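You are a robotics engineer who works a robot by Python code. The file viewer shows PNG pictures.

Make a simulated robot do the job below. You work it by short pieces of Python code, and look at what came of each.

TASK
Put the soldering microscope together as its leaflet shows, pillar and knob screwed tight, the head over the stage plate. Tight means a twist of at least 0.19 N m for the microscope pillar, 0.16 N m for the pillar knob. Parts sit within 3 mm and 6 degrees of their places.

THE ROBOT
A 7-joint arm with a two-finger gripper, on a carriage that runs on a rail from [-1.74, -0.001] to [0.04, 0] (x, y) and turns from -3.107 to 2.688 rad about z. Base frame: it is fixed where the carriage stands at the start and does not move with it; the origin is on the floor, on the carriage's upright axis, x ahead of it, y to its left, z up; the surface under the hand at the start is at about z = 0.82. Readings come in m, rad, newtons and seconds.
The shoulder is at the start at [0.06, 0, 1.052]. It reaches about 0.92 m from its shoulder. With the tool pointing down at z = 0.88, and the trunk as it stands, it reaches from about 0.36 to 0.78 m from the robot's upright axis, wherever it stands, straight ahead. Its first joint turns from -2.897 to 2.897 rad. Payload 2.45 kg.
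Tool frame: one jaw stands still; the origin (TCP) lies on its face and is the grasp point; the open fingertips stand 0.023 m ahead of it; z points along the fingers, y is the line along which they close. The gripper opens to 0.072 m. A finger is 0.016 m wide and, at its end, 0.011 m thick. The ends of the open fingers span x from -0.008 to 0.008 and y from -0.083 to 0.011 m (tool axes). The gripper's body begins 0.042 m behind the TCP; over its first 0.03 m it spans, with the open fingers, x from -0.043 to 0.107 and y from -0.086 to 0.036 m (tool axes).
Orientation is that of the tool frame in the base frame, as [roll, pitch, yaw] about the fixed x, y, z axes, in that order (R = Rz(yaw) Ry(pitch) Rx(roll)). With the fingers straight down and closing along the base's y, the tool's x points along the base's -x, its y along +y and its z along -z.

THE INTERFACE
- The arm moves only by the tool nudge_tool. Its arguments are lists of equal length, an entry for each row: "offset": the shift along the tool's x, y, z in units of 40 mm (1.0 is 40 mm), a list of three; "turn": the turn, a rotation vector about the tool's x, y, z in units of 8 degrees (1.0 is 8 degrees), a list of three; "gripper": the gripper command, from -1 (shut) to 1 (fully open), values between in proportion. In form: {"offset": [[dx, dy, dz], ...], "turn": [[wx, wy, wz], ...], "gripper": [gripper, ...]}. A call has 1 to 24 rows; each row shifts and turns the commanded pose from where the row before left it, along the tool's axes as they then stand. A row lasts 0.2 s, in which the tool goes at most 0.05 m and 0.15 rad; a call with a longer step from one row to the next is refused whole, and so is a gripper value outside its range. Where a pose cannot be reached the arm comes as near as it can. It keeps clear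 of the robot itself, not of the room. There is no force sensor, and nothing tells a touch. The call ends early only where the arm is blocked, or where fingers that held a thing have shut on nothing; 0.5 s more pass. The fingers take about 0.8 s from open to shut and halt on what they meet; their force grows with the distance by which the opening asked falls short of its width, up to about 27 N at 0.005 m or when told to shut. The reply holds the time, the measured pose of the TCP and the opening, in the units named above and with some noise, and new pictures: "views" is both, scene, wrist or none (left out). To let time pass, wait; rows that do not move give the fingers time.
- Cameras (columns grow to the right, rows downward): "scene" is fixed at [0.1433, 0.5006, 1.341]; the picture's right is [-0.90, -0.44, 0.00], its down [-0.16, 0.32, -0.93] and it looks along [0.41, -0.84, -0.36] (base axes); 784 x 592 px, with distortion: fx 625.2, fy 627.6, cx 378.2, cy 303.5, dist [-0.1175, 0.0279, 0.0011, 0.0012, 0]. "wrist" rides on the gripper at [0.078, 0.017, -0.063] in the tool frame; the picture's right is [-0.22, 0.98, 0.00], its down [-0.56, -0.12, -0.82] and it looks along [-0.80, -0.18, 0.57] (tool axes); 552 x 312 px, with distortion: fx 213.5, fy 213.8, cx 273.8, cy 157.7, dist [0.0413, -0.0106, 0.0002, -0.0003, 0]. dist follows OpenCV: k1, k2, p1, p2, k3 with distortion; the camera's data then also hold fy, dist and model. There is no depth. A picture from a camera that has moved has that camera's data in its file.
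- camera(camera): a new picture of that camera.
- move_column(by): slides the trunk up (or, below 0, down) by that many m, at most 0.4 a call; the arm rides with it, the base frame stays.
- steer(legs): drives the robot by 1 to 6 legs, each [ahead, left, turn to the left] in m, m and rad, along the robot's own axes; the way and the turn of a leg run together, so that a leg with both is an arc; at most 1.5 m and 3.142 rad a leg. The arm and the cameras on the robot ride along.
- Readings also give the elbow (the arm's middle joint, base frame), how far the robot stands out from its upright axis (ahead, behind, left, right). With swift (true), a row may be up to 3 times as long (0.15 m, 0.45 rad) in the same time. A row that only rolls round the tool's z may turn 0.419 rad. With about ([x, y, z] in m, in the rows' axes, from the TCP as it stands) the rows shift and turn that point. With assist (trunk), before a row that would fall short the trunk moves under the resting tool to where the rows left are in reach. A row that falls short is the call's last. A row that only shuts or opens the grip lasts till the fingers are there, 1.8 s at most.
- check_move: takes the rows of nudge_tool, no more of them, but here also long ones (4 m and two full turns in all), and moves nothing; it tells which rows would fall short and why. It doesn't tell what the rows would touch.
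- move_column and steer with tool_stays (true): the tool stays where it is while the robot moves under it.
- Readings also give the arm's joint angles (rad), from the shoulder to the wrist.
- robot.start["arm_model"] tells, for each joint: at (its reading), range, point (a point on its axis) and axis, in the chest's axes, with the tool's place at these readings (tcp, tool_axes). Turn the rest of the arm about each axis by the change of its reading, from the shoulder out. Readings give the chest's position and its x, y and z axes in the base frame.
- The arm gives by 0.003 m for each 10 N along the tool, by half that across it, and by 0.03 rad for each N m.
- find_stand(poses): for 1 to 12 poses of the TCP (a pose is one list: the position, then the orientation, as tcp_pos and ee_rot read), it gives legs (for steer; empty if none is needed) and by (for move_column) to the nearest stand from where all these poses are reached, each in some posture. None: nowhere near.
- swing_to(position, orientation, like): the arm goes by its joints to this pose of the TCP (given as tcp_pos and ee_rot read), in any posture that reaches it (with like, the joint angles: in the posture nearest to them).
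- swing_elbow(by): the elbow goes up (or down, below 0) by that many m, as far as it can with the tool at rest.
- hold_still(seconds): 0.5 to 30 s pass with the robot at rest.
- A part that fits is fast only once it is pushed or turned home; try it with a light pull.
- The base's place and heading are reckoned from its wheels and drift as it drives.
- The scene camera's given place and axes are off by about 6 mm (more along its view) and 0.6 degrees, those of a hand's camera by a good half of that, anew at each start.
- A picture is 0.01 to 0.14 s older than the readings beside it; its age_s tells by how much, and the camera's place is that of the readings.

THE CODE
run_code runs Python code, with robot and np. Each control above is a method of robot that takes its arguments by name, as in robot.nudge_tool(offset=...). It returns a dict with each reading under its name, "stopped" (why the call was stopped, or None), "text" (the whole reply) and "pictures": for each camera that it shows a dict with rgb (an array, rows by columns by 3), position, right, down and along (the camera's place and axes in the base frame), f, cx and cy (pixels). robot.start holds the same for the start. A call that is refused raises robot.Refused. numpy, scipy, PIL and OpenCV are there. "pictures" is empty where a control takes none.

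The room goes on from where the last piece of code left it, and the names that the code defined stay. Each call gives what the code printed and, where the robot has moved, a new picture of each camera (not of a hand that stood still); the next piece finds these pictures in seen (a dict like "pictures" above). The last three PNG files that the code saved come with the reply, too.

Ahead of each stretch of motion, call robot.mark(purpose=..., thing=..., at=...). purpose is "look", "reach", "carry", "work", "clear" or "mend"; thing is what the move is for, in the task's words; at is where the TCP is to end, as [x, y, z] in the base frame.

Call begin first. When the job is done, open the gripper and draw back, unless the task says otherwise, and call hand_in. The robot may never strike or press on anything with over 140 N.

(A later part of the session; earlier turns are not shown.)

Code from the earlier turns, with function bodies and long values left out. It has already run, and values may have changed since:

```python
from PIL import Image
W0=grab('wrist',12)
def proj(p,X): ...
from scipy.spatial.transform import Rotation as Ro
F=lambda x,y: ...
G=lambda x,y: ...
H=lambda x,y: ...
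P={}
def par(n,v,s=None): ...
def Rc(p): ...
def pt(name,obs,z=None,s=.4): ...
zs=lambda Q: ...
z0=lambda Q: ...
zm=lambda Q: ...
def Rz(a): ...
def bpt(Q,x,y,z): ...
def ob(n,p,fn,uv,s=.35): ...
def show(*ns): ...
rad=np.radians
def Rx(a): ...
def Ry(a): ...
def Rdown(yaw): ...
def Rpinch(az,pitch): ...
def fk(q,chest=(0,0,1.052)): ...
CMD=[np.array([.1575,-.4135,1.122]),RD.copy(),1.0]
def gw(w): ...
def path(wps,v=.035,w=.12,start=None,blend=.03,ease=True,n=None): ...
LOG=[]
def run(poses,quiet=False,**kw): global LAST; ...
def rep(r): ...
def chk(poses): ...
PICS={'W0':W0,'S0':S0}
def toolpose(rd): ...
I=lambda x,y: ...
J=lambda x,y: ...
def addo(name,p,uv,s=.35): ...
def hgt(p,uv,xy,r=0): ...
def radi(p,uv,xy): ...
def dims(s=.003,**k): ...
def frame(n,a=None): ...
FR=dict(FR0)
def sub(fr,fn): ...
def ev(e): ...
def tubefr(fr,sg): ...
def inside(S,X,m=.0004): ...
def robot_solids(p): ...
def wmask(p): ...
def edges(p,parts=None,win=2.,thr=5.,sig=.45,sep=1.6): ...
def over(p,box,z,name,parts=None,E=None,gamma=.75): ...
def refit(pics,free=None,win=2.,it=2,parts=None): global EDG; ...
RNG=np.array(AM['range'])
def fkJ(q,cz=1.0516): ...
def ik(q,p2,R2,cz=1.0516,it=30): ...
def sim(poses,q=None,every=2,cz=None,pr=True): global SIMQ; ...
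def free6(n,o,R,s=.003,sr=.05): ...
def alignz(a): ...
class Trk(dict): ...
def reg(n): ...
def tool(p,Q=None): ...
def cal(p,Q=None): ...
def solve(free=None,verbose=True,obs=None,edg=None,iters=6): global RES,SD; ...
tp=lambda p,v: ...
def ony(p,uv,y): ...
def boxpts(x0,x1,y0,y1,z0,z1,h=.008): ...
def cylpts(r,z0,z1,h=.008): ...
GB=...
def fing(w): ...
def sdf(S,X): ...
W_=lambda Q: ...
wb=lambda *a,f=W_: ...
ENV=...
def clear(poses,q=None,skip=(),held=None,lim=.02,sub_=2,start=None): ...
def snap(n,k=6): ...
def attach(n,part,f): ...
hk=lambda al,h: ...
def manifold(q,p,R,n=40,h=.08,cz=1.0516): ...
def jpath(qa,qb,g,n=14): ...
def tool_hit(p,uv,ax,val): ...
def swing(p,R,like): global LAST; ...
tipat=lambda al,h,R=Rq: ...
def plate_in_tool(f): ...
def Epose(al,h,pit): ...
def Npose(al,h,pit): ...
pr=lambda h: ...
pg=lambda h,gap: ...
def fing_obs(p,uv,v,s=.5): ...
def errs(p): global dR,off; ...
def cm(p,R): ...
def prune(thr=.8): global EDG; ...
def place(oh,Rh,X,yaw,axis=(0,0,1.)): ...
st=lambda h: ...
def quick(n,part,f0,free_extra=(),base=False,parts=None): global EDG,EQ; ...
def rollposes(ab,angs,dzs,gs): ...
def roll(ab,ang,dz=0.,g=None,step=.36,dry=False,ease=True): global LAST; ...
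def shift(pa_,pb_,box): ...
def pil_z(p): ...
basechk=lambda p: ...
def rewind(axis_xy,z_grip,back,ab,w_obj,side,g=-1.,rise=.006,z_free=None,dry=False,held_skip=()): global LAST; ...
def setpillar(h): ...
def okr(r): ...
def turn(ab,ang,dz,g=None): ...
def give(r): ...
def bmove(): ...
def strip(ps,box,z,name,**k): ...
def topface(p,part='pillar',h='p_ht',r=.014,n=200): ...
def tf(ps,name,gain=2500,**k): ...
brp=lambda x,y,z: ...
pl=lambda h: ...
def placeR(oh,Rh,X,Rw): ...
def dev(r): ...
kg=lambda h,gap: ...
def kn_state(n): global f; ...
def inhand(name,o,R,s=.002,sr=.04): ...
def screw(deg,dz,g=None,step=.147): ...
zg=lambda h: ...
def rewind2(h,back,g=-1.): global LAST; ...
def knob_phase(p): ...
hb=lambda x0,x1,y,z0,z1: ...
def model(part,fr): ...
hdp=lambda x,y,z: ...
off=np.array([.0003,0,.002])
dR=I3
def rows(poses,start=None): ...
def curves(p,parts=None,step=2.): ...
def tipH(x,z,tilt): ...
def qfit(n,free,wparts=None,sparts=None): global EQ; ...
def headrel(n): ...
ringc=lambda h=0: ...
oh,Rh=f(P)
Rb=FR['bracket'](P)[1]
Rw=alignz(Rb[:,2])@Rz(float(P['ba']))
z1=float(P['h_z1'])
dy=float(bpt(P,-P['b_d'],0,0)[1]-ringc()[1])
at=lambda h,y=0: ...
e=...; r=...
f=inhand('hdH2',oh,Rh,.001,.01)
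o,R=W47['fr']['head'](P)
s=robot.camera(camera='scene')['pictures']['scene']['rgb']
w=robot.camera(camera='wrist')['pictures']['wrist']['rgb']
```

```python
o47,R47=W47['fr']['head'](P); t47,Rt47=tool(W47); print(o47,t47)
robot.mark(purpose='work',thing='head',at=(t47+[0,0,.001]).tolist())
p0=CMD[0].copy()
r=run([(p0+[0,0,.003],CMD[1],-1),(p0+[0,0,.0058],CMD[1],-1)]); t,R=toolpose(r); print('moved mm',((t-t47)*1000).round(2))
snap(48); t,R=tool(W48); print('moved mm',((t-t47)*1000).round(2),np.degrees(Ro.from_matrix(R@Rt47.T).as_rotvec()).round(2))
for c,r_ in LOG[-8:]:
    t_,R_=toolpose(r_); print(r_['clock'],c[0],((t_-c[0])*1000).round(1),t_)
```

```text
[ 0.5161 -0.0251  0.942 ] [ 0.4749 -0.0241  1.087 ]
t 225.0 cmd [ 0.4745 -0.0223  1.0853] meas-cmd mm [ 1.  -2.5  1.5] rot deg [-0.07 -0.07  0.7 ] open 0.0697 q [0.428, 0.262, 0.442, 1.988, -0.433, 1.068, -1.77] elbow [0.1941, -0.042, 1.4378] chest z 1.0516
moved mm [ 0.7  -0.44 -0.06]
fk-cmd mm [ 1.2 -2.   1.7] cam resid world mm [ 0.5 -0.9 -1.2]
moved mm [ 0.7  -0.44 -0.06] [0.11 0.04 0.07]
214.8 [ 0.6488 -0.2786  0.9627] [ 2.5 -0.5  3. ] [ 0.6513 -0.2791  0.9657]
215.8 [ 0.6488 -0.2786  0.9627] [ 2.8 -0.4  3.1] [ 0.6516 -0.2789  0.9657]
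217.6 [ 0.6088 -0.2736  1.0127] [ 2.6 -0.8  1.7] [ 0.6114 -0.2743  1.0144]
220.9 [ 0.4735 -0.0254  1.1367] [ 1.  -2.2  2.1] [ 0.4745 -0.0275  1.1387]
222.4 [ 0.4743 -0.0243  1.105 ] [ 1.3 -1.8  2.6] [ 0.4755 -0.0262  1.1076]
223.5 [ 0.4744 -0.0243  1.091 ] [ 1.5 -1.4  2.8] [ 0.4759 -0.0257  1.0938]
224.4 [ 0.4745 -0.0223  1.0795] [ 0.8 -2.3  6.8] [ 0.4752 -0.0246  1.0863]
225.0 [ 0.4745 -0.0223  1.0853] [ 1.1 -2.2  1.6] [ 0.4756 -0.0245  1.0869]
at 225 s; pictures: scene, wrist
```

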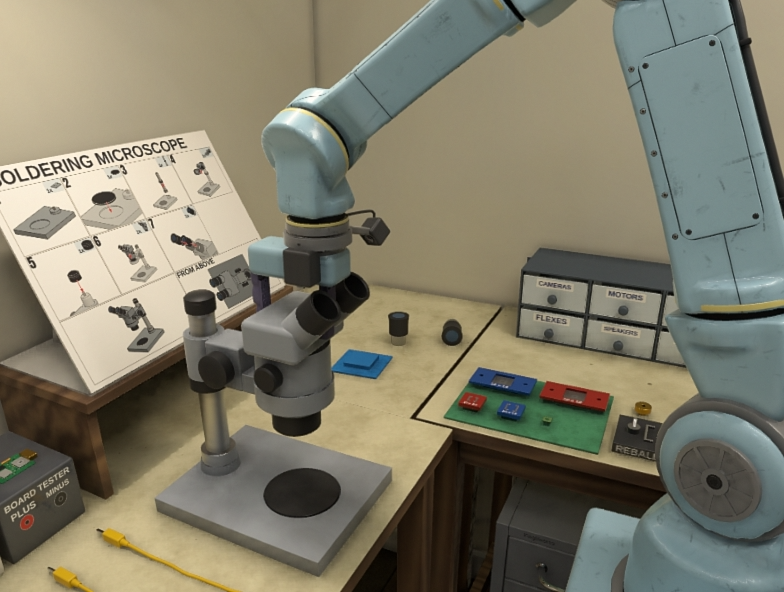

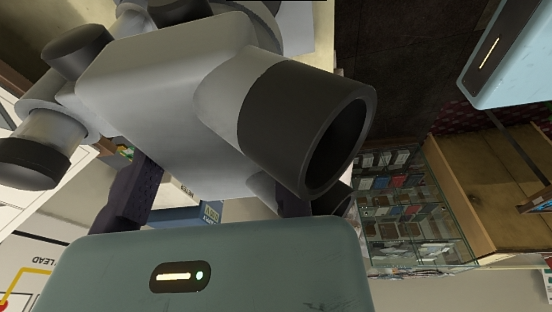

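```python
print(shift(S47,S48,(245,300,335,385)),shift(S47,S48,(255,395,335,440)))
robot.mark(purpose='clear',thing='head',at=(t47+[-.001,0,.09]).tolist())
p1=CMD[0]+[-.0004,0,-.0016]
r=run([(p1,CMD[1],-1),(p1,CMD[1],1)]); snap(49); t,R=tool(W49); print('moved mm',((t-t47)*1000).round(2),np.degrees(Ro.from_matrix(R@Rt47.T).as_rotvec()).round(2))
print(shift(S47,S49,(245,300,335,385)),shift(S47,S49,(255,395,335,440)))
```

```text
(array([-0.02, -0.08]), 0.999) (array([ 0.01, -0.11]), 0.999)
t 225.5 cmd [ 0.4741 -0.0223  1.0837] meas-cmd mm [ 1.4 -2.4  2.6] rot deg [-0.19  0.16  0.76] open 0.0722 q [0.424, 0.267, 0.44, 1.986, -0.436, 1.072, -1.768] elbow [0.1954, -0.0432, 1.4341] chest z 1.0521
fk-cmd mm [ 1.3 -1.5  2.4] cam resid world mm [-1.2  0.1 -0.9]
moved mm [ 0.57 -0.17 -0.79] [0.05 0.33 0.08]
(array([-0.08,  0.01]), 0.996) (array([-0.01, -0.06]), 0.999)
at 226 s; pictures: scene, wrist
```

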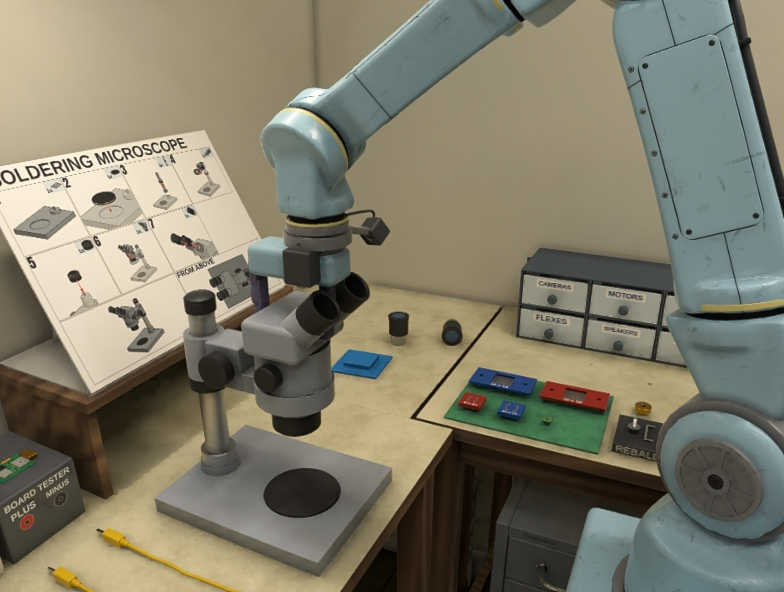

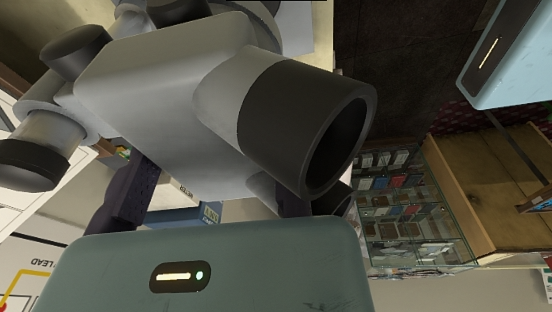

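```python
FR['head']=free6('hdF',o47,R47,.002,.03)
for k in ('S49','W49'): PICS[k]['fr']['head']=FR['head']
qfit(49,['hdF_o','hdF_a'],['head','bracket','knob','pillar'],['head']); o,R=FR['head'](P); print(o,np.degrees(Ro.from_matrix(R).as_rotvec()).round(2))
def Rlean(yaw,t): return Rdown(yaw)@Ry(rad(t))   # t>0: fingers lean towards the camera side
E2=FR['e2'](P)[0]; print(E2)
ZG=.017; HG=.0345
def e2grasp(yaw,t,gap=0):
    R=Rlean(yaw,t); return E2+[0,0,HG]-R@np.array([0,-.0187-gap+.0004,ZG]),R
for yaw in (60,75,90):
    pg,Rg=e2grasp(yaw,45,.008); print('---',yaw,pg,Rg[:,2].round(2),Rg[:,0].round(2))
    pa=pg-Rg[:,2]*.065
    a=CMD[0]+[-.001,0,0]
    ps=[(a,CMD[1],1)]+path([(a+[0,0,.095],None,None),(np.array([.53,-.22,1.15]),Rlean((90+yaw)/2,20),gw(.06)),(pa,Rg,gw(.056))],v=.04,start=(a,CMD[1],1))
    q=sim(ps,every=5); clear(ps)
    ps2=path([(pg,None,None)],v=.02,start=ps[-1]); q2=sim(ps2,q,pr=False); clear(ps2,q=q,start=ps[-1])
    M,RM=tubefr(FR['head'],1)(P); Ri=Rdown(0); pi_=M+RM[:,2]*(HG+.02)-Ri@np.array([0,-.0183,ZG])
    ps3=path([(pg+[0,0,.08],None,None),(pi_+[0,-.17,.0],Rlean(15,5),None),(pi_,Ri,None)],v=.04,start=ps2[-1],blend=.06); q3=sim(ps3,q2,every=5)
    print(pi_)
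```

```text
true-cmd mm [ 1.1 -1.9  2.9] deg [-0.18  0.22  0.71]
[ 0.5166 -0.0258  0.9423] [-0.4  -0.88 -0.2 ]
[ 0.607  -0.5153  0.8203]
--- 60 [ 0.5903 -0.4918  0.8668] [-0.35 -0.61 -0.71] [-0.35 -0.61  0.71]
0 [ 0.42  0.26  0.44  2.   -0.43  1.05 -1.75] step 0.02 elbow [ 0.19 -0.04  1.43]  
5 [ 0.47  0.24  0.38  1.74 -0.64  1.41 -1.88] step 0.08 elbow [ 0.18 -0.05  1.44]  
10 [ 0.48  0.52  0.19  1.52 -0.96  1.39 -1.74] step 0.07 elbow [ 0.27 -0.1   1.38]  
15 [ 0.47  0.95  0.02  1.18 -1.14  1.36 -1.6 ] step 0.10 elbow [ 0.37 -0.16  1.26]  
18 [ 0.48  1.24 -0.07  0.78 -1.2   1.48 -1.68] step 0.11 elbow [ 0.41 -0.19  1.15]  
max step 0.16, margin 0.57
clear: body-head -1mm@0, fing-head 0mm@0, arm-shelf 30mm@18, arm-leaflet 32mm@18
max step 0.03, margin 0.72
clear: fing-e2 7mm@4, arm-shelf 24mm@2, arm-leaflet 31mm@1
0 [ 0.55  1.28 -0.06  0.77 -1.19  1.41 -1.67] step 0.03 elbow [ 0.4  -0.21  1.13]  
5 [ 0.53  0.82  0.02  1.29 -1.05  1.42 -1.43] step 0.12 elbow [ 0.34 -0.16  1.3 ]  
10 [ 0.55  0.38  0.15  1.73 -0.72  1.41 -1.14] step 0.09 elbow [ 0.22 -0.09  1.42]  
15 [ 0.44  0.04  0.26  1.97 -0.43  1.39 -0.71] step 0.15 elbow [ 0.11 -0.01  1.46]  
18 [ 0.31  0.01  0.39  2.01 -0.37  1.32 -0.29] step 0.09 elbow [0.1  0.   1.46]  
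max step 0.17, margin 0.55
[0.4092 0.0264 1.1696]
--- 75 [ 0.5847 -0.4969  0.8668] [-0.18 -0.68 -0.71] [-0.18 -0.68  0.71]
0 [ 0.42  0.26  0.44  2.   -0.43  1.05 -1.75] step 0.02 elbow [ 0.19 -0.04  1.43]  
5 [ 0.48  0.24  0.39  1.75 -0.63  1.39 -1.92] step 0.08 elbow [ 0.18 -0.05  1.44]  
10 [ 0.51  0.49  0.22  1.58 -0.95  1.29 -1.82] step 0.06 elbow [ 0.26 -0.1   1.39]  
15 [ 0.49  0.85  0.04  1.38 -1.17  1.11 -1.57] step 0.08 elbow [ 0.35 -0.16  1.29]  
18 [ 0.5   1.09 -0.05  1.14 -1.24  1.1  -1.53] step 0.06 elbow [ 0.39 -0.18  1.21]  
max step 0.13, margin 0.57
clear: body-head -1mm@0, fing-head 0mm@0
max step 0.03, margin 0.86
clear: fing-e2 7mm@4
0 [ 0.57  1.16 -0.04  1.05 -1.24  1.06 -1.56] step 0.03 elbow [ 0.39 -0.21  1.18]  
5 [ 0.55  0.77  0.03  1.41 -1.06  1.23 -1.44] step 0.09 elbow [ 0.33 -0.16  1.32]  
10 [ 0.54  0.36  0.14  1.75 -0.73  1.36 -1.17] step 0.08 elbow [ 0.22 -0.09  1.42]  
15 [ 0.43  0.04  0.25  1.97 -0.43  1.39 -0.71] step 0.15 elbow [ 0.11 -0.01  1.46]  
18 [ 0.29  0.01  0.37  2.01 -0.37  1.32 -0.29] step 0.09 elbow [0.1  0.   1.46]  
max step 0.17, margin 0.55
[0.4092 0.0264 1.1696]
--- 90 [ 0.5807 -0.5033  0.8668] [-0.   -0.71 -0.71] [-0.   -0.71  0.71]
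0 [ 0.42  0.26  0.44  2.   -0.43  1.05 -1.75] step 0.02 elbow [ 0.19 -0.04  1.43]  
5 [ 0.48  0.23  0.39  1.76 -0.62  1.38 -1.96] step 0.07 elbow [ 0.18 -0.05  1.44]  
10 [ 0.54  0.46  0.24  1.63 -0.93  1.18 -1.91] step 0.08 elbow [ 0.25 -0.1   1.4 ]  
15 [ 0.52  0.78  0.03  1.53 -1.21  0.86 -1.57] step 0.07 elbow [ 0.33 -0.16  1.31]  
18 [ 0.52  0.99 -0.08  1.37 -1.33  0.76 -1.42] step 0.04 elbow [ 0.37 -0.18  1.24]  
max step 0.13, margin 0.57
clear: body-head -1mm@0, fing-head 0mm@0
max step 0.04, margin 0.94
clear: fing-e2 7mm@4
0 [ 0.59  1.09 -0.06  1.23 -1.31  0.74 -1.5 ] step 0.04 elbow [ 0.37 -0.21  1.21]  
5 [ 0.57  0.74  0.03  1.49 -1.09  1.02 -1.48] step 0.07 elbow [ 0.32 -0.16  1.33]  
10 [ 0.54  0.4   0.12  1.75 -0.77  1.28 -1.24] step 0.07 elbow [ 0.23 -0.1   1.41]  
15 [ 0.47  0.07  0.19  1.94 -0.45  1.41 -0.86] step 0.12 elbow [ 0.12 -0.02  1.45]  
19 [ 0.28  0.01  0.35  2.01 -0.37  1.32 -0.29] step 0.09 elbow [0.1  0.   1.46]  
max step 0.17, margin 0.55
[0.4092 0.0264 1.1696]
at 226 s; pictures: none, as the robot has not moved
```

```python
YW=85
pg,Rg=e2grasp(YW,45,.008); pa=pg-Rg[:,2]*.06
a=CMD[0]+[-.001,0,0]
ps=[(a,CMD[1],1),(a+[0,0,.008],CMD[1],1),(a+[0,0,.022],CMD[1],1)]
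ps+=path([(a+[0,0,.105],None,None),(np.array([.53,-.22,1.15]),Rlean((90+YW)/2,20),gw(.06)),(pa-[.002,-.001,.002],Rg,gw(.056))],v=.04,start=ps[-1])
print(len(ps)); q=sim(ps,pr=False); clear(ps[4:],start=ps[3])
robot.mark(purpose='clear',thing='head',at=ps[4][0].tolist())
r=run(ps[:5])
if okr(r):
    robot.mark(purpose='reach',thing='eyepiece',at=pg.tolist())
    snap(50); print(shift(S47,S50,(245,300,335,385)),shift(S47,S50,(255,395,335,440)))
    r=run(ps[5:]); snap(51)
```

```text
20
max step 0.14, margin 0.57
clear: fing-head 8mm@0
t 227.0 cmd [ 0.4732 -0.0227  1.1649] meas-cmd mm [-0.7 -3.4  2.8] rot deg [-0.07  0.05  0.58] open 0.0722 q [0.447, 0.171, 0.445, 1.834, -0.469, 1.354, -1.925] elbow [0.158, -0.0286, 1.445] chest z 1.0518
fk-cmd mm [ 0.9 -3.2  3.1] cam resid world mm [ 0.3  1.6 -1. ]
(array([ 0.3, -0.3]), 0.948) (array([ 0.05, -0.13]), 0.998)
t 230.5 cmd [ 0.5836 -0.4578  0.9073] meas-cmd mm [ 3.6 -0.9  3.6] rot deg [-0.03  0.11  0.59] open 0.057 q [0.529, 1.025, -0.044, 1.288, -1.312, 0.878, -1.47] elbow [0.3771, -0.1869, 1.2301] chest z 1.0509
fk-cmd mm [ 3.4 -2.5  2.8] cam resid world mm [ 0.5  1.7 -0.6]
at 230 s; pictures: scene, wrist
```

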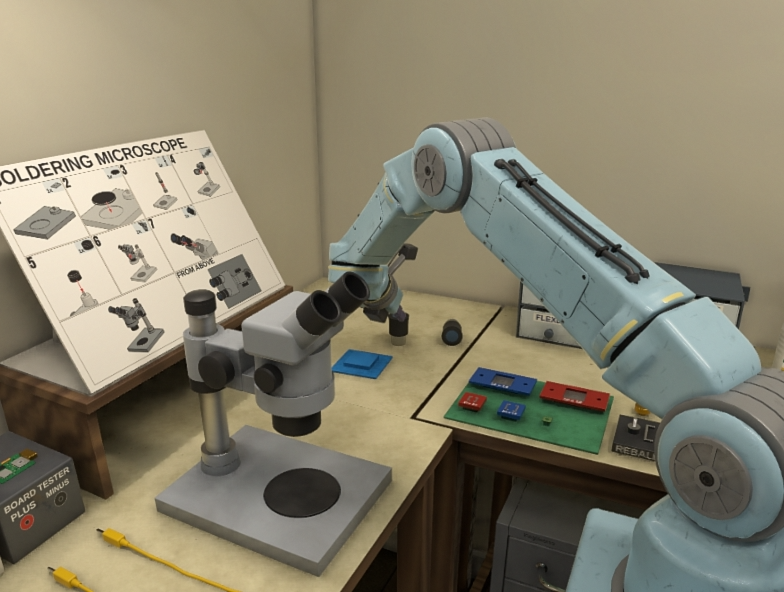

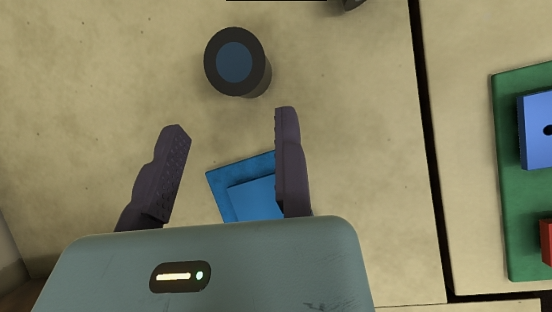

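```python
qfit(51,['e2'],['e2'],['e2']); show('e2','T51')
over(W51,(170,0,330,130),7,'a.png',['e2'],E=EQ)
print(shift(S47,S51,(245,325,335,385)),shift(S47,S51,(300,295,335,335)))
print(S50['fr'].keys(), S50['fr']['head'] is FR['head'])
for win in (3,2,1.5):
    EH=edges(W49,['head','bracket','knob','pillar'],win)+edges(W50,['head','bracket','knob','pillar','base','plate'],win)+edges(S50,['head'],min(win,2))+edges(S51,['head'],min(win,2))
    solve(['hdF_o','hdF_a','T49','T50'],True,obs=[],edg=EH)
o,R=FR['head'](P); print(o,np.degrees(Ro.from_matrix(R).as_rotvec()).round(2),ringc()); show('hdF_o','hdF_a','T49','T50')
print([tubefr(FR['head'],s)(P)[0] for s in (1,-1)],tubefr(FR['head'],1)(P)[1][:,2])
over(W50,(80,0,420,230),3.5,'b.png',['head','knob','bracket'],E=EH); over(S50,(230,255,385,445),6,'c.png',['head'],E=EH)
```

```text
true-cmd mm [ 3.5 -1.7  3.2] deg [-0.02  0.16  0.54]
e2 [ 0.6074 -0.5153] +- [0.0004 0.0008]
T51 [0. 0. 0. 0. 0. 0.] +- [0.0004 0.0004 0.0004 0.0012 0.0012 0.0012]
(array([ 0.15, -0.39]), 0.931) (array([0.31, 0.05]), 0.927)
dict_keys(['plate', 'e1', 'e2', 'knob', 'pillar', 'bracket', 'head', 'base']) True
rms 0.70 n 958 it 3
rms 0.69 n 928 it 2
rms 0.63 n 894 it 2
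[ 0.5173 -0.0268  0.9411] [-0.13 -0.64 -0.01] [ 0.5155 -0.0247  1.0033]
hdF_o [ 0.5173 -0.0268  0.9411] +- [0.0002 0.0002 0.0001]
hdF_a [ 0.003  -0.0002 -0.0053] +- [0.0007 0.0005 0.001 ]
T49 [-0.  0.  0. -0.  0. -0.] +- [0.0004 0.0004 0.0004 0.0012 0.0012 0.0012]
T50 [-0.0004 -0.0001 -0.     -0.0003  0.0011 -0.0002] +- [0.0003 0.0003 0.0004 0.0009 0.001  0.0011]
[array([0.4495, 0.0056, 1.1137]), array([ 0.4495, -0.0585,  1.1138])] [-0.712   0.0017  0.7022]
at 230 s; pictures: a.png, b.png, c.png
```

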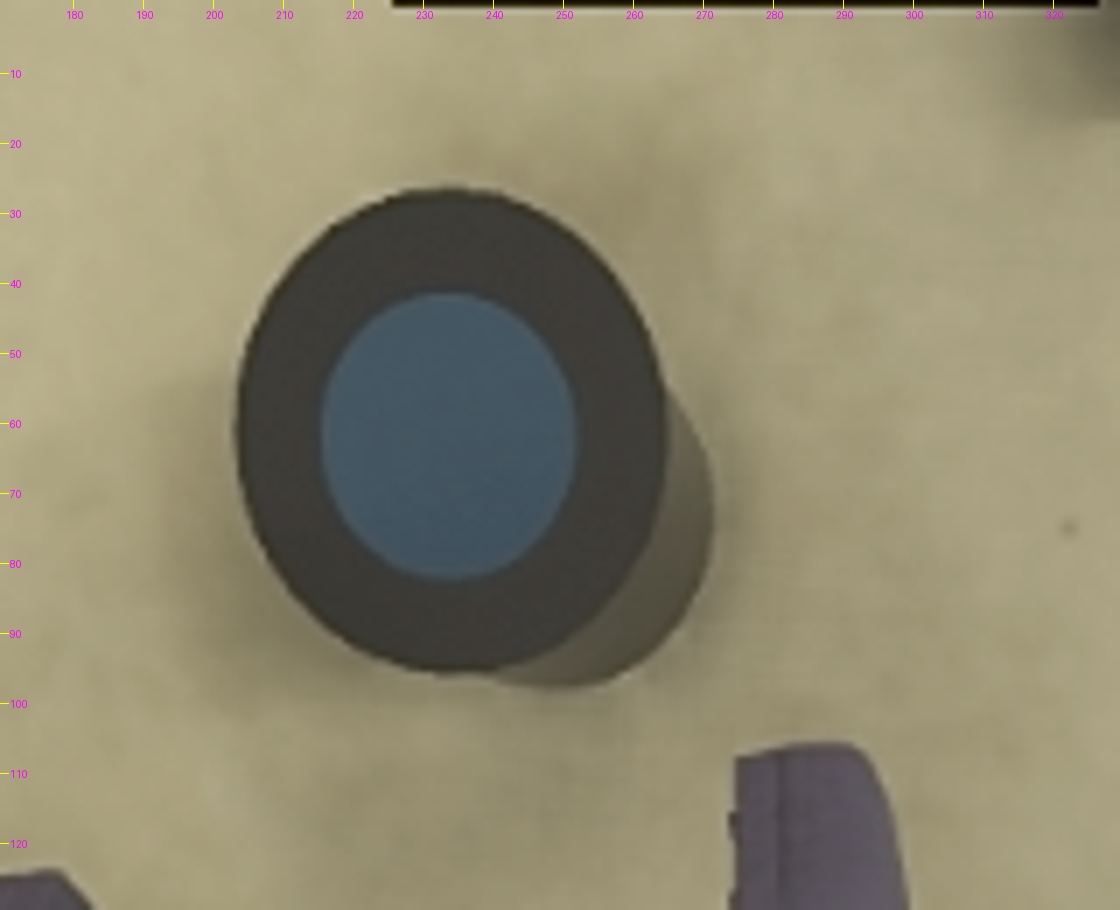

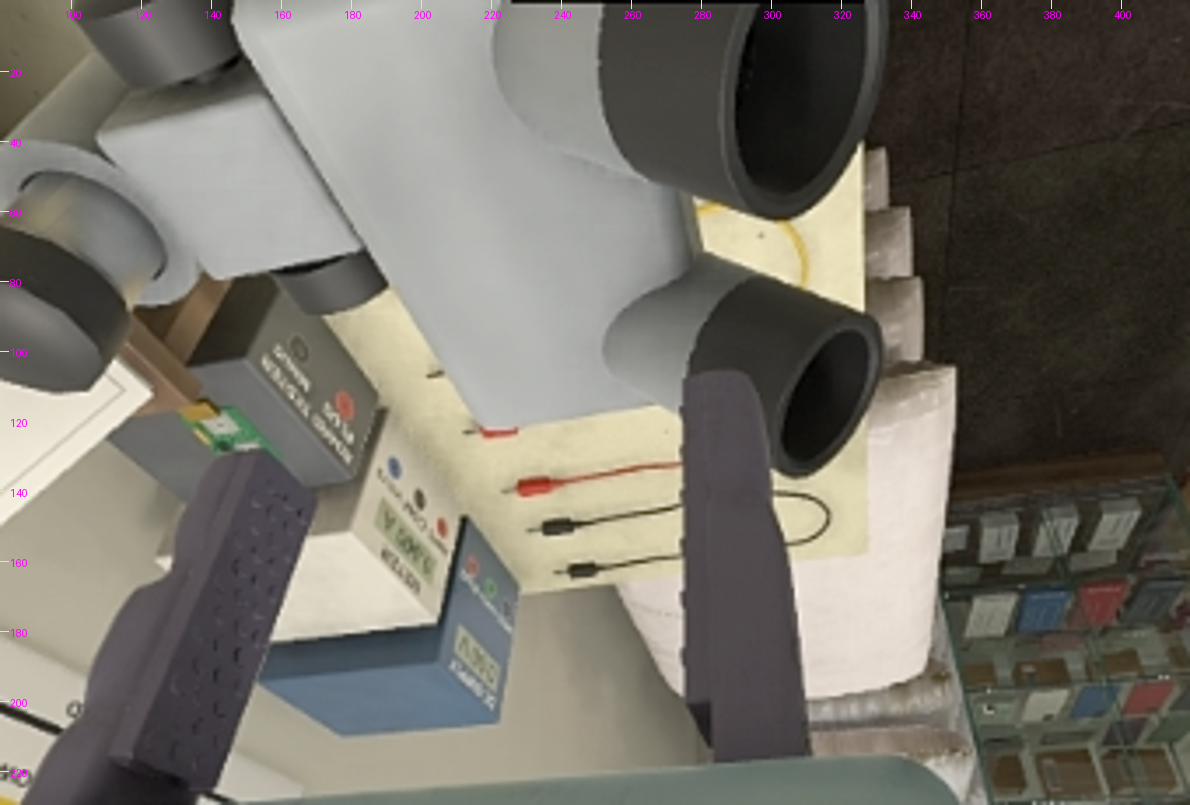

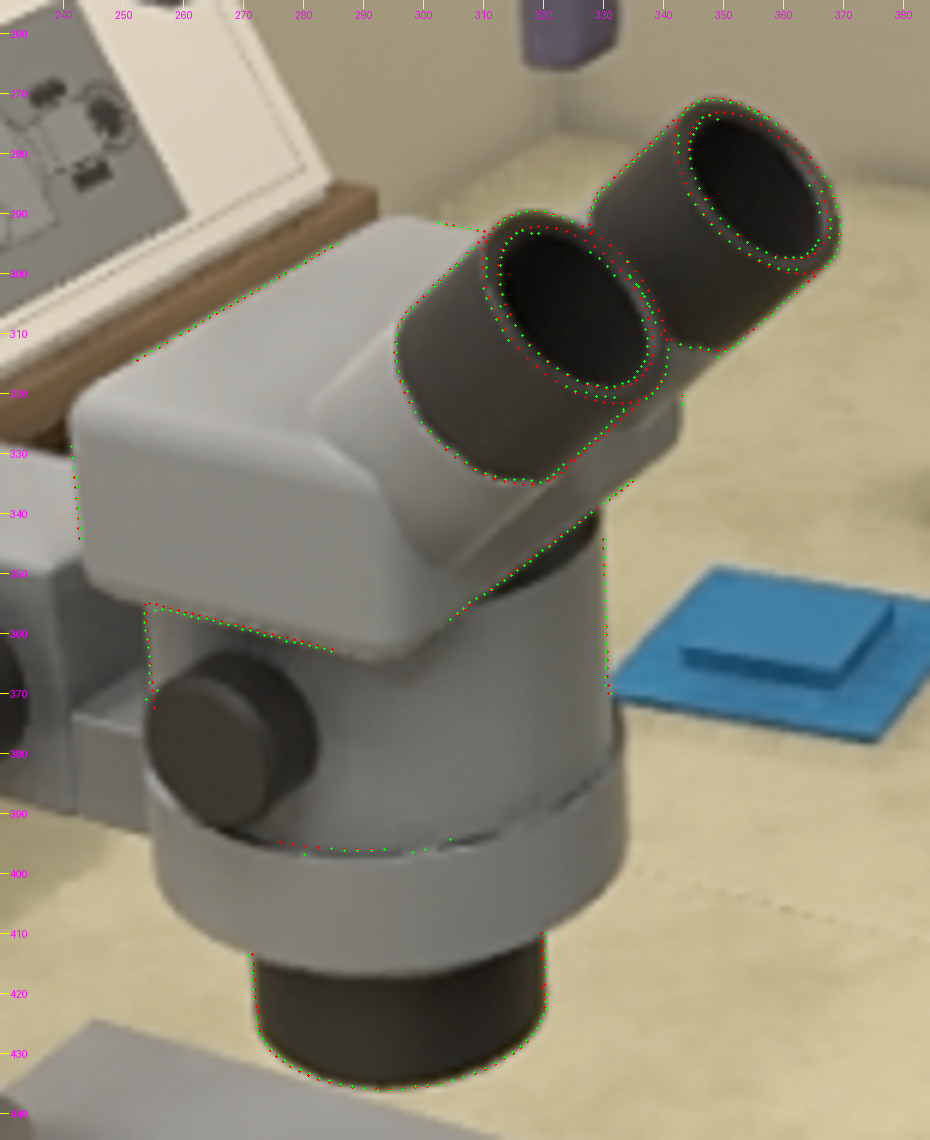

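```python
c=cal(W51); print(c['position'],W51['position'],proj(c,np.array([E2+[0,0,.057]])))
print([(k,v is not None) for k,v in W51['fr'].items()])
for k,f in W51['fr'].items():
    S_=model(k,f)[1]; print(k,inside(S_,np.linspace(E2+[0,0,.059],c['position'],30)).sum())
print(wmask(W51).mean()); Image.fromarray(wmask(W51)*255).save('a.png')
print([(c[0],len(c[2])) for c in curves(W51)])
```

```text
[ 0.5722 -0.4596  1.0087] [ 0.57   -0.4678  1.0092] [[-128.8896   40.4576]]
[('plate', True), ('e1', True), ('e2', True), ('knob', True), ('pillar', True), ('bracket', True), ('head', True), ('base', True)]
plate 0
e1 0
e2 0
knob 0
pillar 0
bracket 0
head 0
base 0
0.2344679022668153
[('e1 sil e_rb', 6), ('e1 chamfer', 15), ('e1 end', 11)]
at 230 s; pictures: a.png
```

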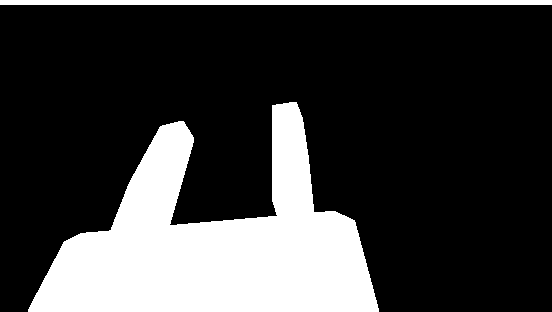

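```python
import linecache,re
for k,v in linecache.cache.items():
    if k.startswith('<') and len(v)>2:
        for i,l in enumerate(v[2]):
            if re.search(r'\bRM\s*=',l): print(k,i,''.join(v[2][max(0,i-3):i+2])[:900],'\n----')
import types
used=set()
def names(co):
    s=set(co.co_names)
    for c_ in co.co_consts:
        if isinstance(c_,types.CodeType): s|=names(c_)
    return s
for n_,f_ in list(globals().items()):
    if isinstance(f_,types.FunctionType) and f_.__code__.co_filename.startswith('<'): used|={x for x in names(f_.__code__) if x in globals() and not callable(globals()[x]) and not isinstance(globals()[x],types.ModuleType)}
print(sorted(used))
```

```text
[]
at 230 s; pictures: none, as the robot has not moved
```

```python
fn_=cal.__code__.co_filename; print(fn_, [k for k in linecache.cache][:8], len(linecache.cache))
pre_=fn_[:4]
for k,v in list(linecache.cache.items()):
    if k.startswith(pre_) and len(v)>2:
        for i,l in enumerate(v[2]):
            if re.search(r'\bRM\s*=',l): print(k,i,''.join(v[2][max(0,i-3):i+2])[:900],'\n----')
used=set()
for n_,f_ in list(globals().items()):
    if isinstance(f_,types.FunctionType) and f_.__code__.co_filename.startswith(pre_): used|={x for x in names(f_.__code__) if x in globals() and not callable(globals()[x]) and not isinstance(globals()[x],types.ModuleType)}
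print(sorted(used))
```

```text
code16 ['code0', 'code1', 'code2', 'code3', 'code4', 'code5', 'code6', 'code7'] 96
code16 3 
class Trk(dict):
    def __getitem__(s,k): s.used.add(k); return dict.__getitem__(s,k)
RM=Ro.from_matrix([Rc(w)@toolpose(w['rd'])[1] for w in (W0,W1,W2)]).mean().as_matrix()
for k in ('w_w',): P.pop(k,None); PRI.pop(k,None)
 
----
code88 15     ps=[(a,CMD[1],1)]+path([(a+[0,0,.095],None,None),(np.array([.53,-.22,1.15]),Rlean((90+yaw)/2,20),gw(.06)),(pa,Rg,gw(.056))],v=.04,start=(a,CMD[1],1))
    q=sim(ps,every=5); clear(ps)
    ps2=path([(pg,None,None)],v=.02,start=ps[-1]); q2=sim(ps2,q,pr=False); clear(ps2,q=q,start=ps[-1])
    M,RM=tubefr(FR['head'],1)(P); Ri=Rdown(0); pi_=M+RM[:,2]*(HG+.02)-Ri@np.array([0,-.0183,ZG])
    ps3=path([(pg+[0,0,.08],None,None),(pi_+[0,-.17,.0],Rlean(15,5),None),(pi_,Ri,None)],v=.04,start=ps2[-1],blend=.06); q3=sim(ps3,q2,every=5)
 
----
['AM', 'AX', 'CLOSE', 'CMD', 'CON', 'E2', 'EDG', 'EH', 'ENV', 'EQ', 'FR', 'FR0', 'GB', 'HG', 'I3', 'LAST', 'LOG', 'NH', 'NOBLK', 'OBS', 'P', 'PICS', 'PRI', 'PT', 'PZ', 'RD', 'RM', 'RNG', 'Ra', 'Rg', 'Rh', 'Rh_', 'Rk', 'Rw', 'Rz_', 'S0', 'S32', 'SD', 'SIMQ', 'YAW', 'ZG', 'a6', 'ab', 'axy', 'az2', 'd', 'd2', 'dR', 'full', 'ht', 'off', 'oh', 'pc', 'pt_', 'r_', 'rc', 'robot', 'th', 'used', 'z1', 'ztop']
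at 230 s; pictures: none, as the robot has not moved
```

```python
RM=Ro.from_matrix([Rc(w_)@toolpose(w_['rd'])[1] for w_ in (W0,W1,W2)]).mean().as_matrix(); RM_BAK=RM.copy(); print(RM)
for n_,f_ in list(globals().items()):
    if isinstance(f_,types.FunctionType) and f_.__code__.co_filename.startswith(pre_) and names(f_.__code__)&{'r_','EH','E2','Rg'}: print(n_,names(f_.__code__)&{'r_','EH','E2','Rg'})
P['e2']=np.array([.607,-.5153]); P['hdF_o']=o47.copy(); P['hdF_a']=np.zeros(3)
for n_ in (49,50,51): P['T%d'%n_]=np.zeros(6)
qfit(51,['e2'],['e2'],['e2']); show('e2','T51')
over(W51,(170,0,330,130),7,'a.png',['e2'],E=EQ)
for win in (3,2,1.5):
    EHd=edges(W49,['head','knob','pillar'],win)+edges(W50,['head','knob','pillar','base','plate'],win)+edges(S50,['head'],min(win,2))+edges(S51,['head'],min(win,2))
    solve(['hdF_o','hdF_a','T49','T50'],True,obs=[],edg=EHd)
o,R=FR['head'](P); print(o,np.degrees(Ro.from_matrix(R).as_rotvec()).round(2),ringc()); show('hdF_o','hdF_a','T49','T50')
print([tubefr(FR['head'],s)(P)[0] for s in (1,-1)],tubefr(FR['head'],1)(P)[1][:,2])
over(W50,(80,0,420,230),3.5,'b.png',['head','knob','bracket'],E=EHd); over(S50,(230,255,385,445),6,'c.png',['head'],E=EHd)
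```

```text
[[-0.2174  0.9761  0.0007]
 [-0.5602 -0.1242 -0.819 ]
 [-0.7993 -0.1785  0.5738]]
pt {'r_'}
bpt {'r_'}
path {'r_'}
frame {'r_'}
fkJ {'r_'}
ik {'r_'}
fing {'r_'}
f {'r_'}
Epose {'EH'}
pr {'r_'}
st {'r_'}
pil_z {'r_'}
rewind {'r_'}
setpillar {'r_'}
kg {'r_'}
screw {'r_'}
rewind2 {'r_'}
_curves {'r_'}
tipH {'Rg'}
e2grasp {'E2'}
true-cmd mm [ 4.3 -1.3  3. ] deg [0.01 0.14 0.56]
e2 [ 0.6071 -0.5157] +- [0.0002 0.0004]
T51 [ 0.0008  0.0004 -0.0003  0.0005 -0.0002  0.0005] +- [0.0003 0.0003 0.0002 0.0011 0.0011 0.0012]
rms 0.87 n 1844 it 5
rms 0.74 n 1779 it 3
rms 0.65 n 1731 it 3
[ 0.5164 -0.0255  0.9419] [-0.21 -0.7   0.03] [ 0.5155 -0.0247  1.0033]
hdF_o [ 0.5164 -0.0255  0.9419] +- [0.0001 0.0001 0.0001]
hdF_a [ 0.0017 -0.0013 -0.0045] +- [0.0005 0.0004 0.0007]
T49 [ 0.     -0.0001  0.     -0.0001 -0.0013  0.0013] +- [0.0001 0.0001 0.0001 0.0005 0.0004 0.0007]
T50 [ 0.0002  0.001   0.0005 -0.0001 -0.0021 -0.0008] +- [0.0001 0.0001 0.0001 0.0009 0.0006 0.0006]
[array([0.4484, 0.0071, 1.1144]), array([ 0.4485, -0.057 ,  1.1147])] [-0.7128  0.0021  0.7014]
at 230 s; pictures: a.png, b.png, c.png
```

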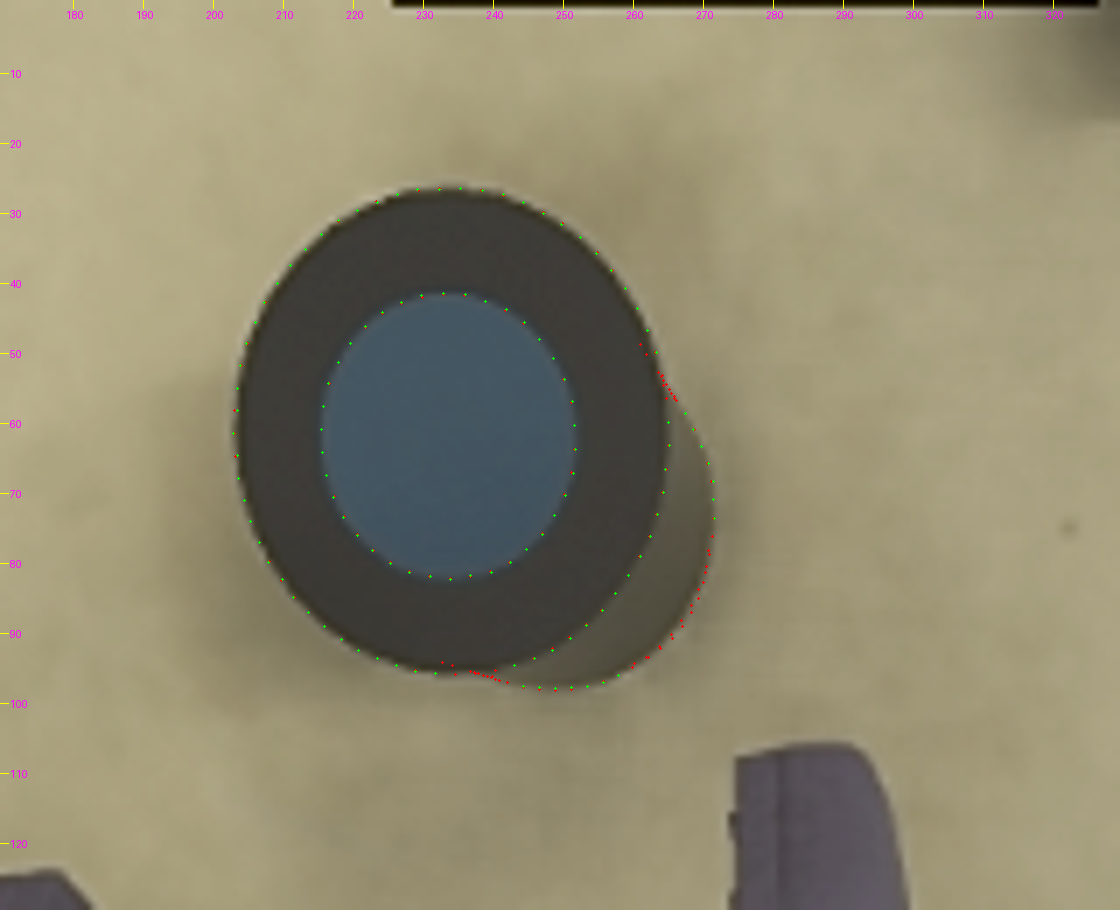

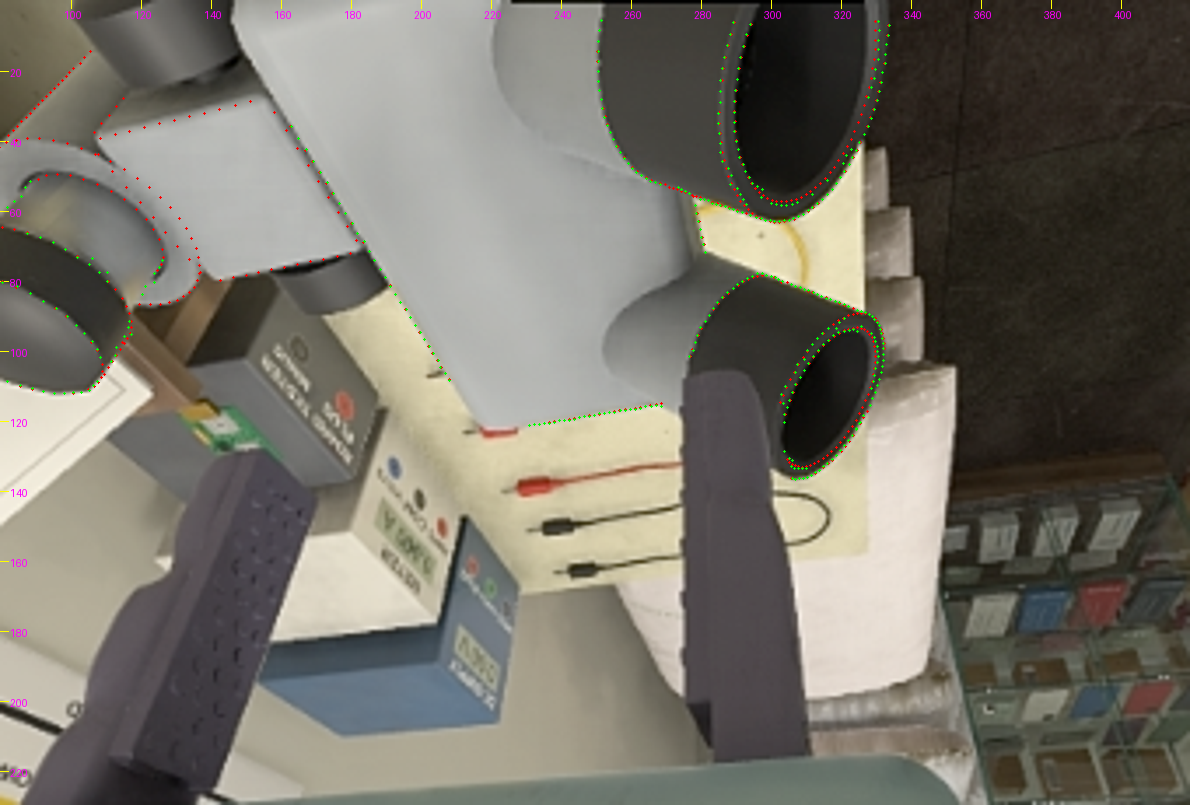

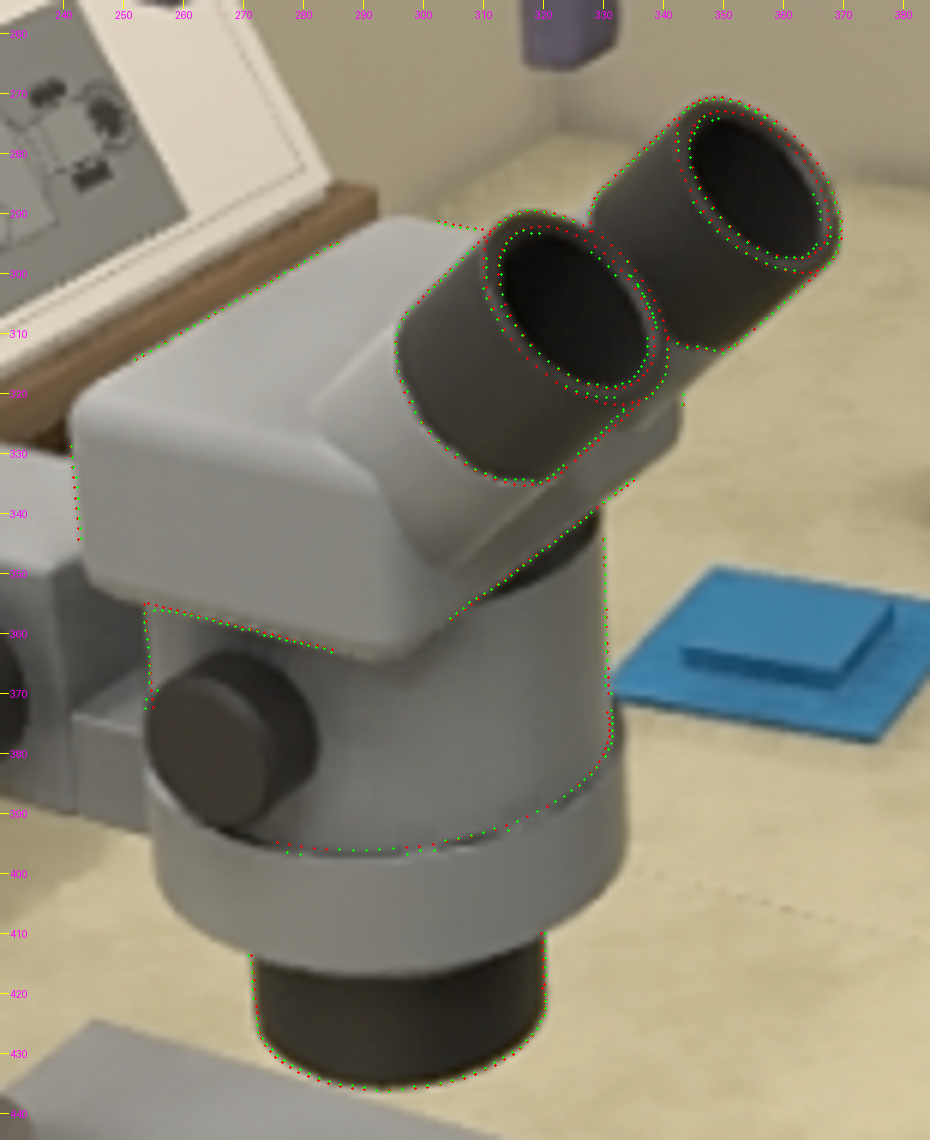

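```python
errs(W51); E2=FR['e2'](P)[0]
pg,Rg=e2grasp(YW,45,.002); pc_,Rc_=cm(pg,Rg)
ps=path([(pc_,Rc_,gw(.05))],v=.02); sim(ps,pr=False); clear([(p+off,dR@R,g) for p,R,g in ps])
r=run(ps); dev(r); snap(52); qfit(52,[],['e2']); t,R=tool(W52); print('grasp pt in tool mm',(R.T@(E2+[0,0,HG]-t)*1000).round(1),'axis',R.T@[0,0,1])
over(W52,(140,70,340,230),6,'a.png',['e2'],E=EQ)
```

```text
true-cmd mm [ 4.3 -1.3  3. ] deg [0.01 0.14 0.56]
max step 0.04, margin 0.91
clear: fing-e2 1mm@4
t 232.0 cmd [ 0.5837 -0.5006  0.8639] meas-cmd mm [ 3.7 -1.8  3.1] rot deg [ 0.3  -0.03  0.48] open 0.0492 q [0.59, 1.155, -0.04, 1.134, -1.29, 0.85, -1.515] elbow [0.3808, -0.2154, 1.1812] chest z 1.0509
  dev mm [-0.7 -1.1  0. ] deg [ 0.29 -0.15 -0.06]
fk-cmd mm [ 3.4 -3.   2.8] cam resid world mm [ 1.3  3.4 -0.9]
true-cmd mm [ 4.2 -1.9  2.8] deg [ 0.3  -0.01  0.51]
grasp pt in tool mm [ -0.3 -20.3  16.4] axis [ 0.7033 -0.0022 -0.7109]
at 232 s; pictures: scene, wrist, a.png
```

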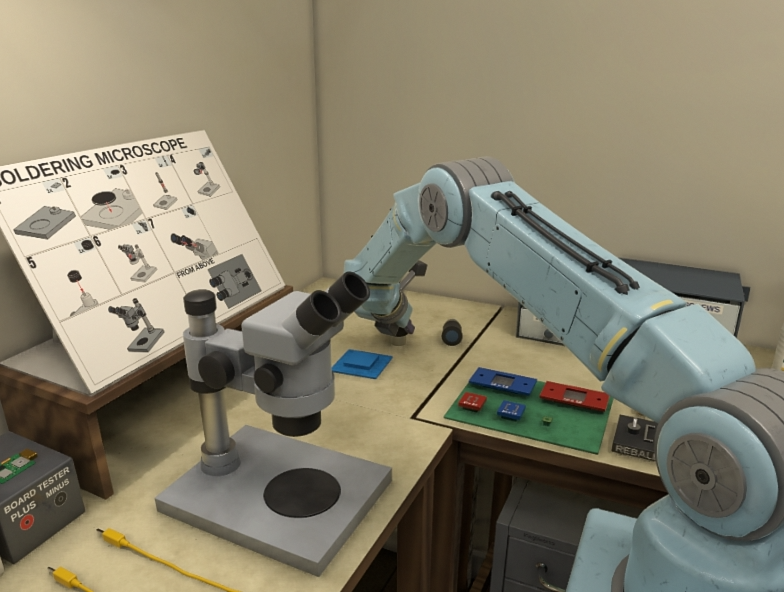

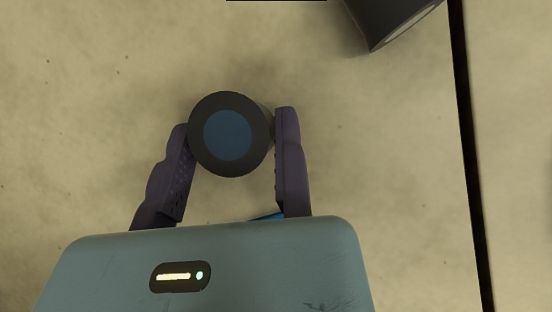

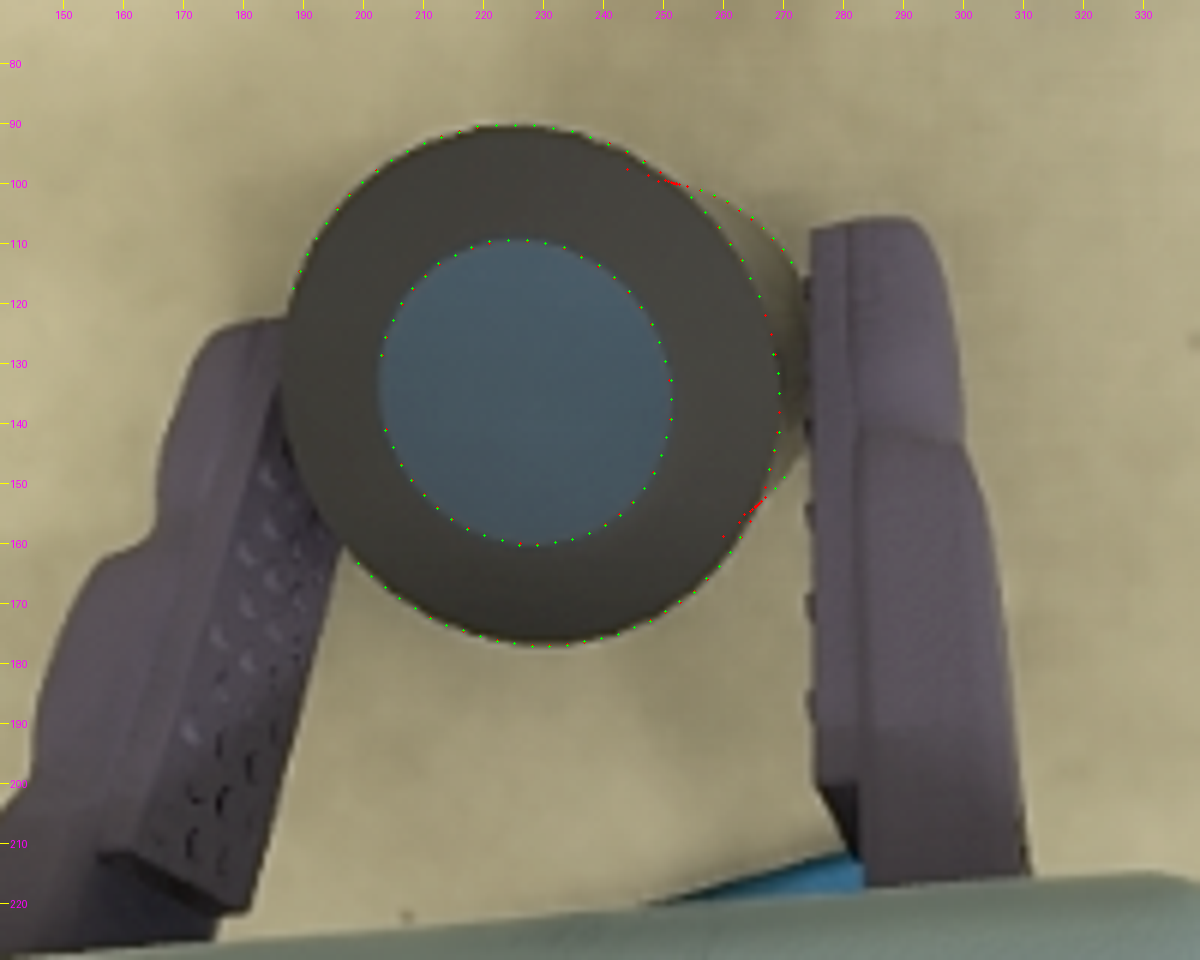

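```python
p1=CMD[0]-CMD[1][:,1]*.0016
r=run([(p1,CMD[1],gw(.042)),(p1,CMD[1],-1)])
oE,RE=FR['e2'](P); fE2_0=FR['e2']; FR['e2']=None
snap(53); t,R=tool(W53); oh_=R.T@(oE-t); Rh0=R.T@RE
fE=quick(53,'e2',lambda Q,a=oh_,b=Rh0:(a,b),parts=['e2'])
over(W53,(140,70,340,230),6,'a.png',['e2'],E=EQ); show('e2H53_o','e2H53_a')
```

```text
t 232.7 cmd [ 0.5853 -0.5008  0.8639] meas-cmd mm [ 4.1 -0.9  3.2] rot deg [ 0.3  -0.03  0.48] open 0.0388 q [0.588, 1.157, -0.038, 1.127, -1.288, 0.853, -1.52] elbow [0.3796, -0.217, 1.1781] chest z 1.0509
fk-cmd mm [ 4.4 -1.8  3.3] cam resid world mm [-0.7  1.4 -2. ]
true-cmd mm [ 4.3 -1.4  3.3] deg [ 0.29 -0.05  0.57]
e2 in hand [-24.4 -18.8  41.2] [ 0.704 -0.007 -0.71 ] world [ 0.6074 -0.5153  0.8208] [ 0.004 -0.001  1.   ]
e2H53_o [-0.0244 -0.0188  0.0412] +- [0.0002 0.0004 0.0003]
e2H53_a [ 0.0008  0.0035 -0.0001] +- [0.0072 0.0064 0.04  ]
at 233 s; pictures: scene, wrist, a.png
```

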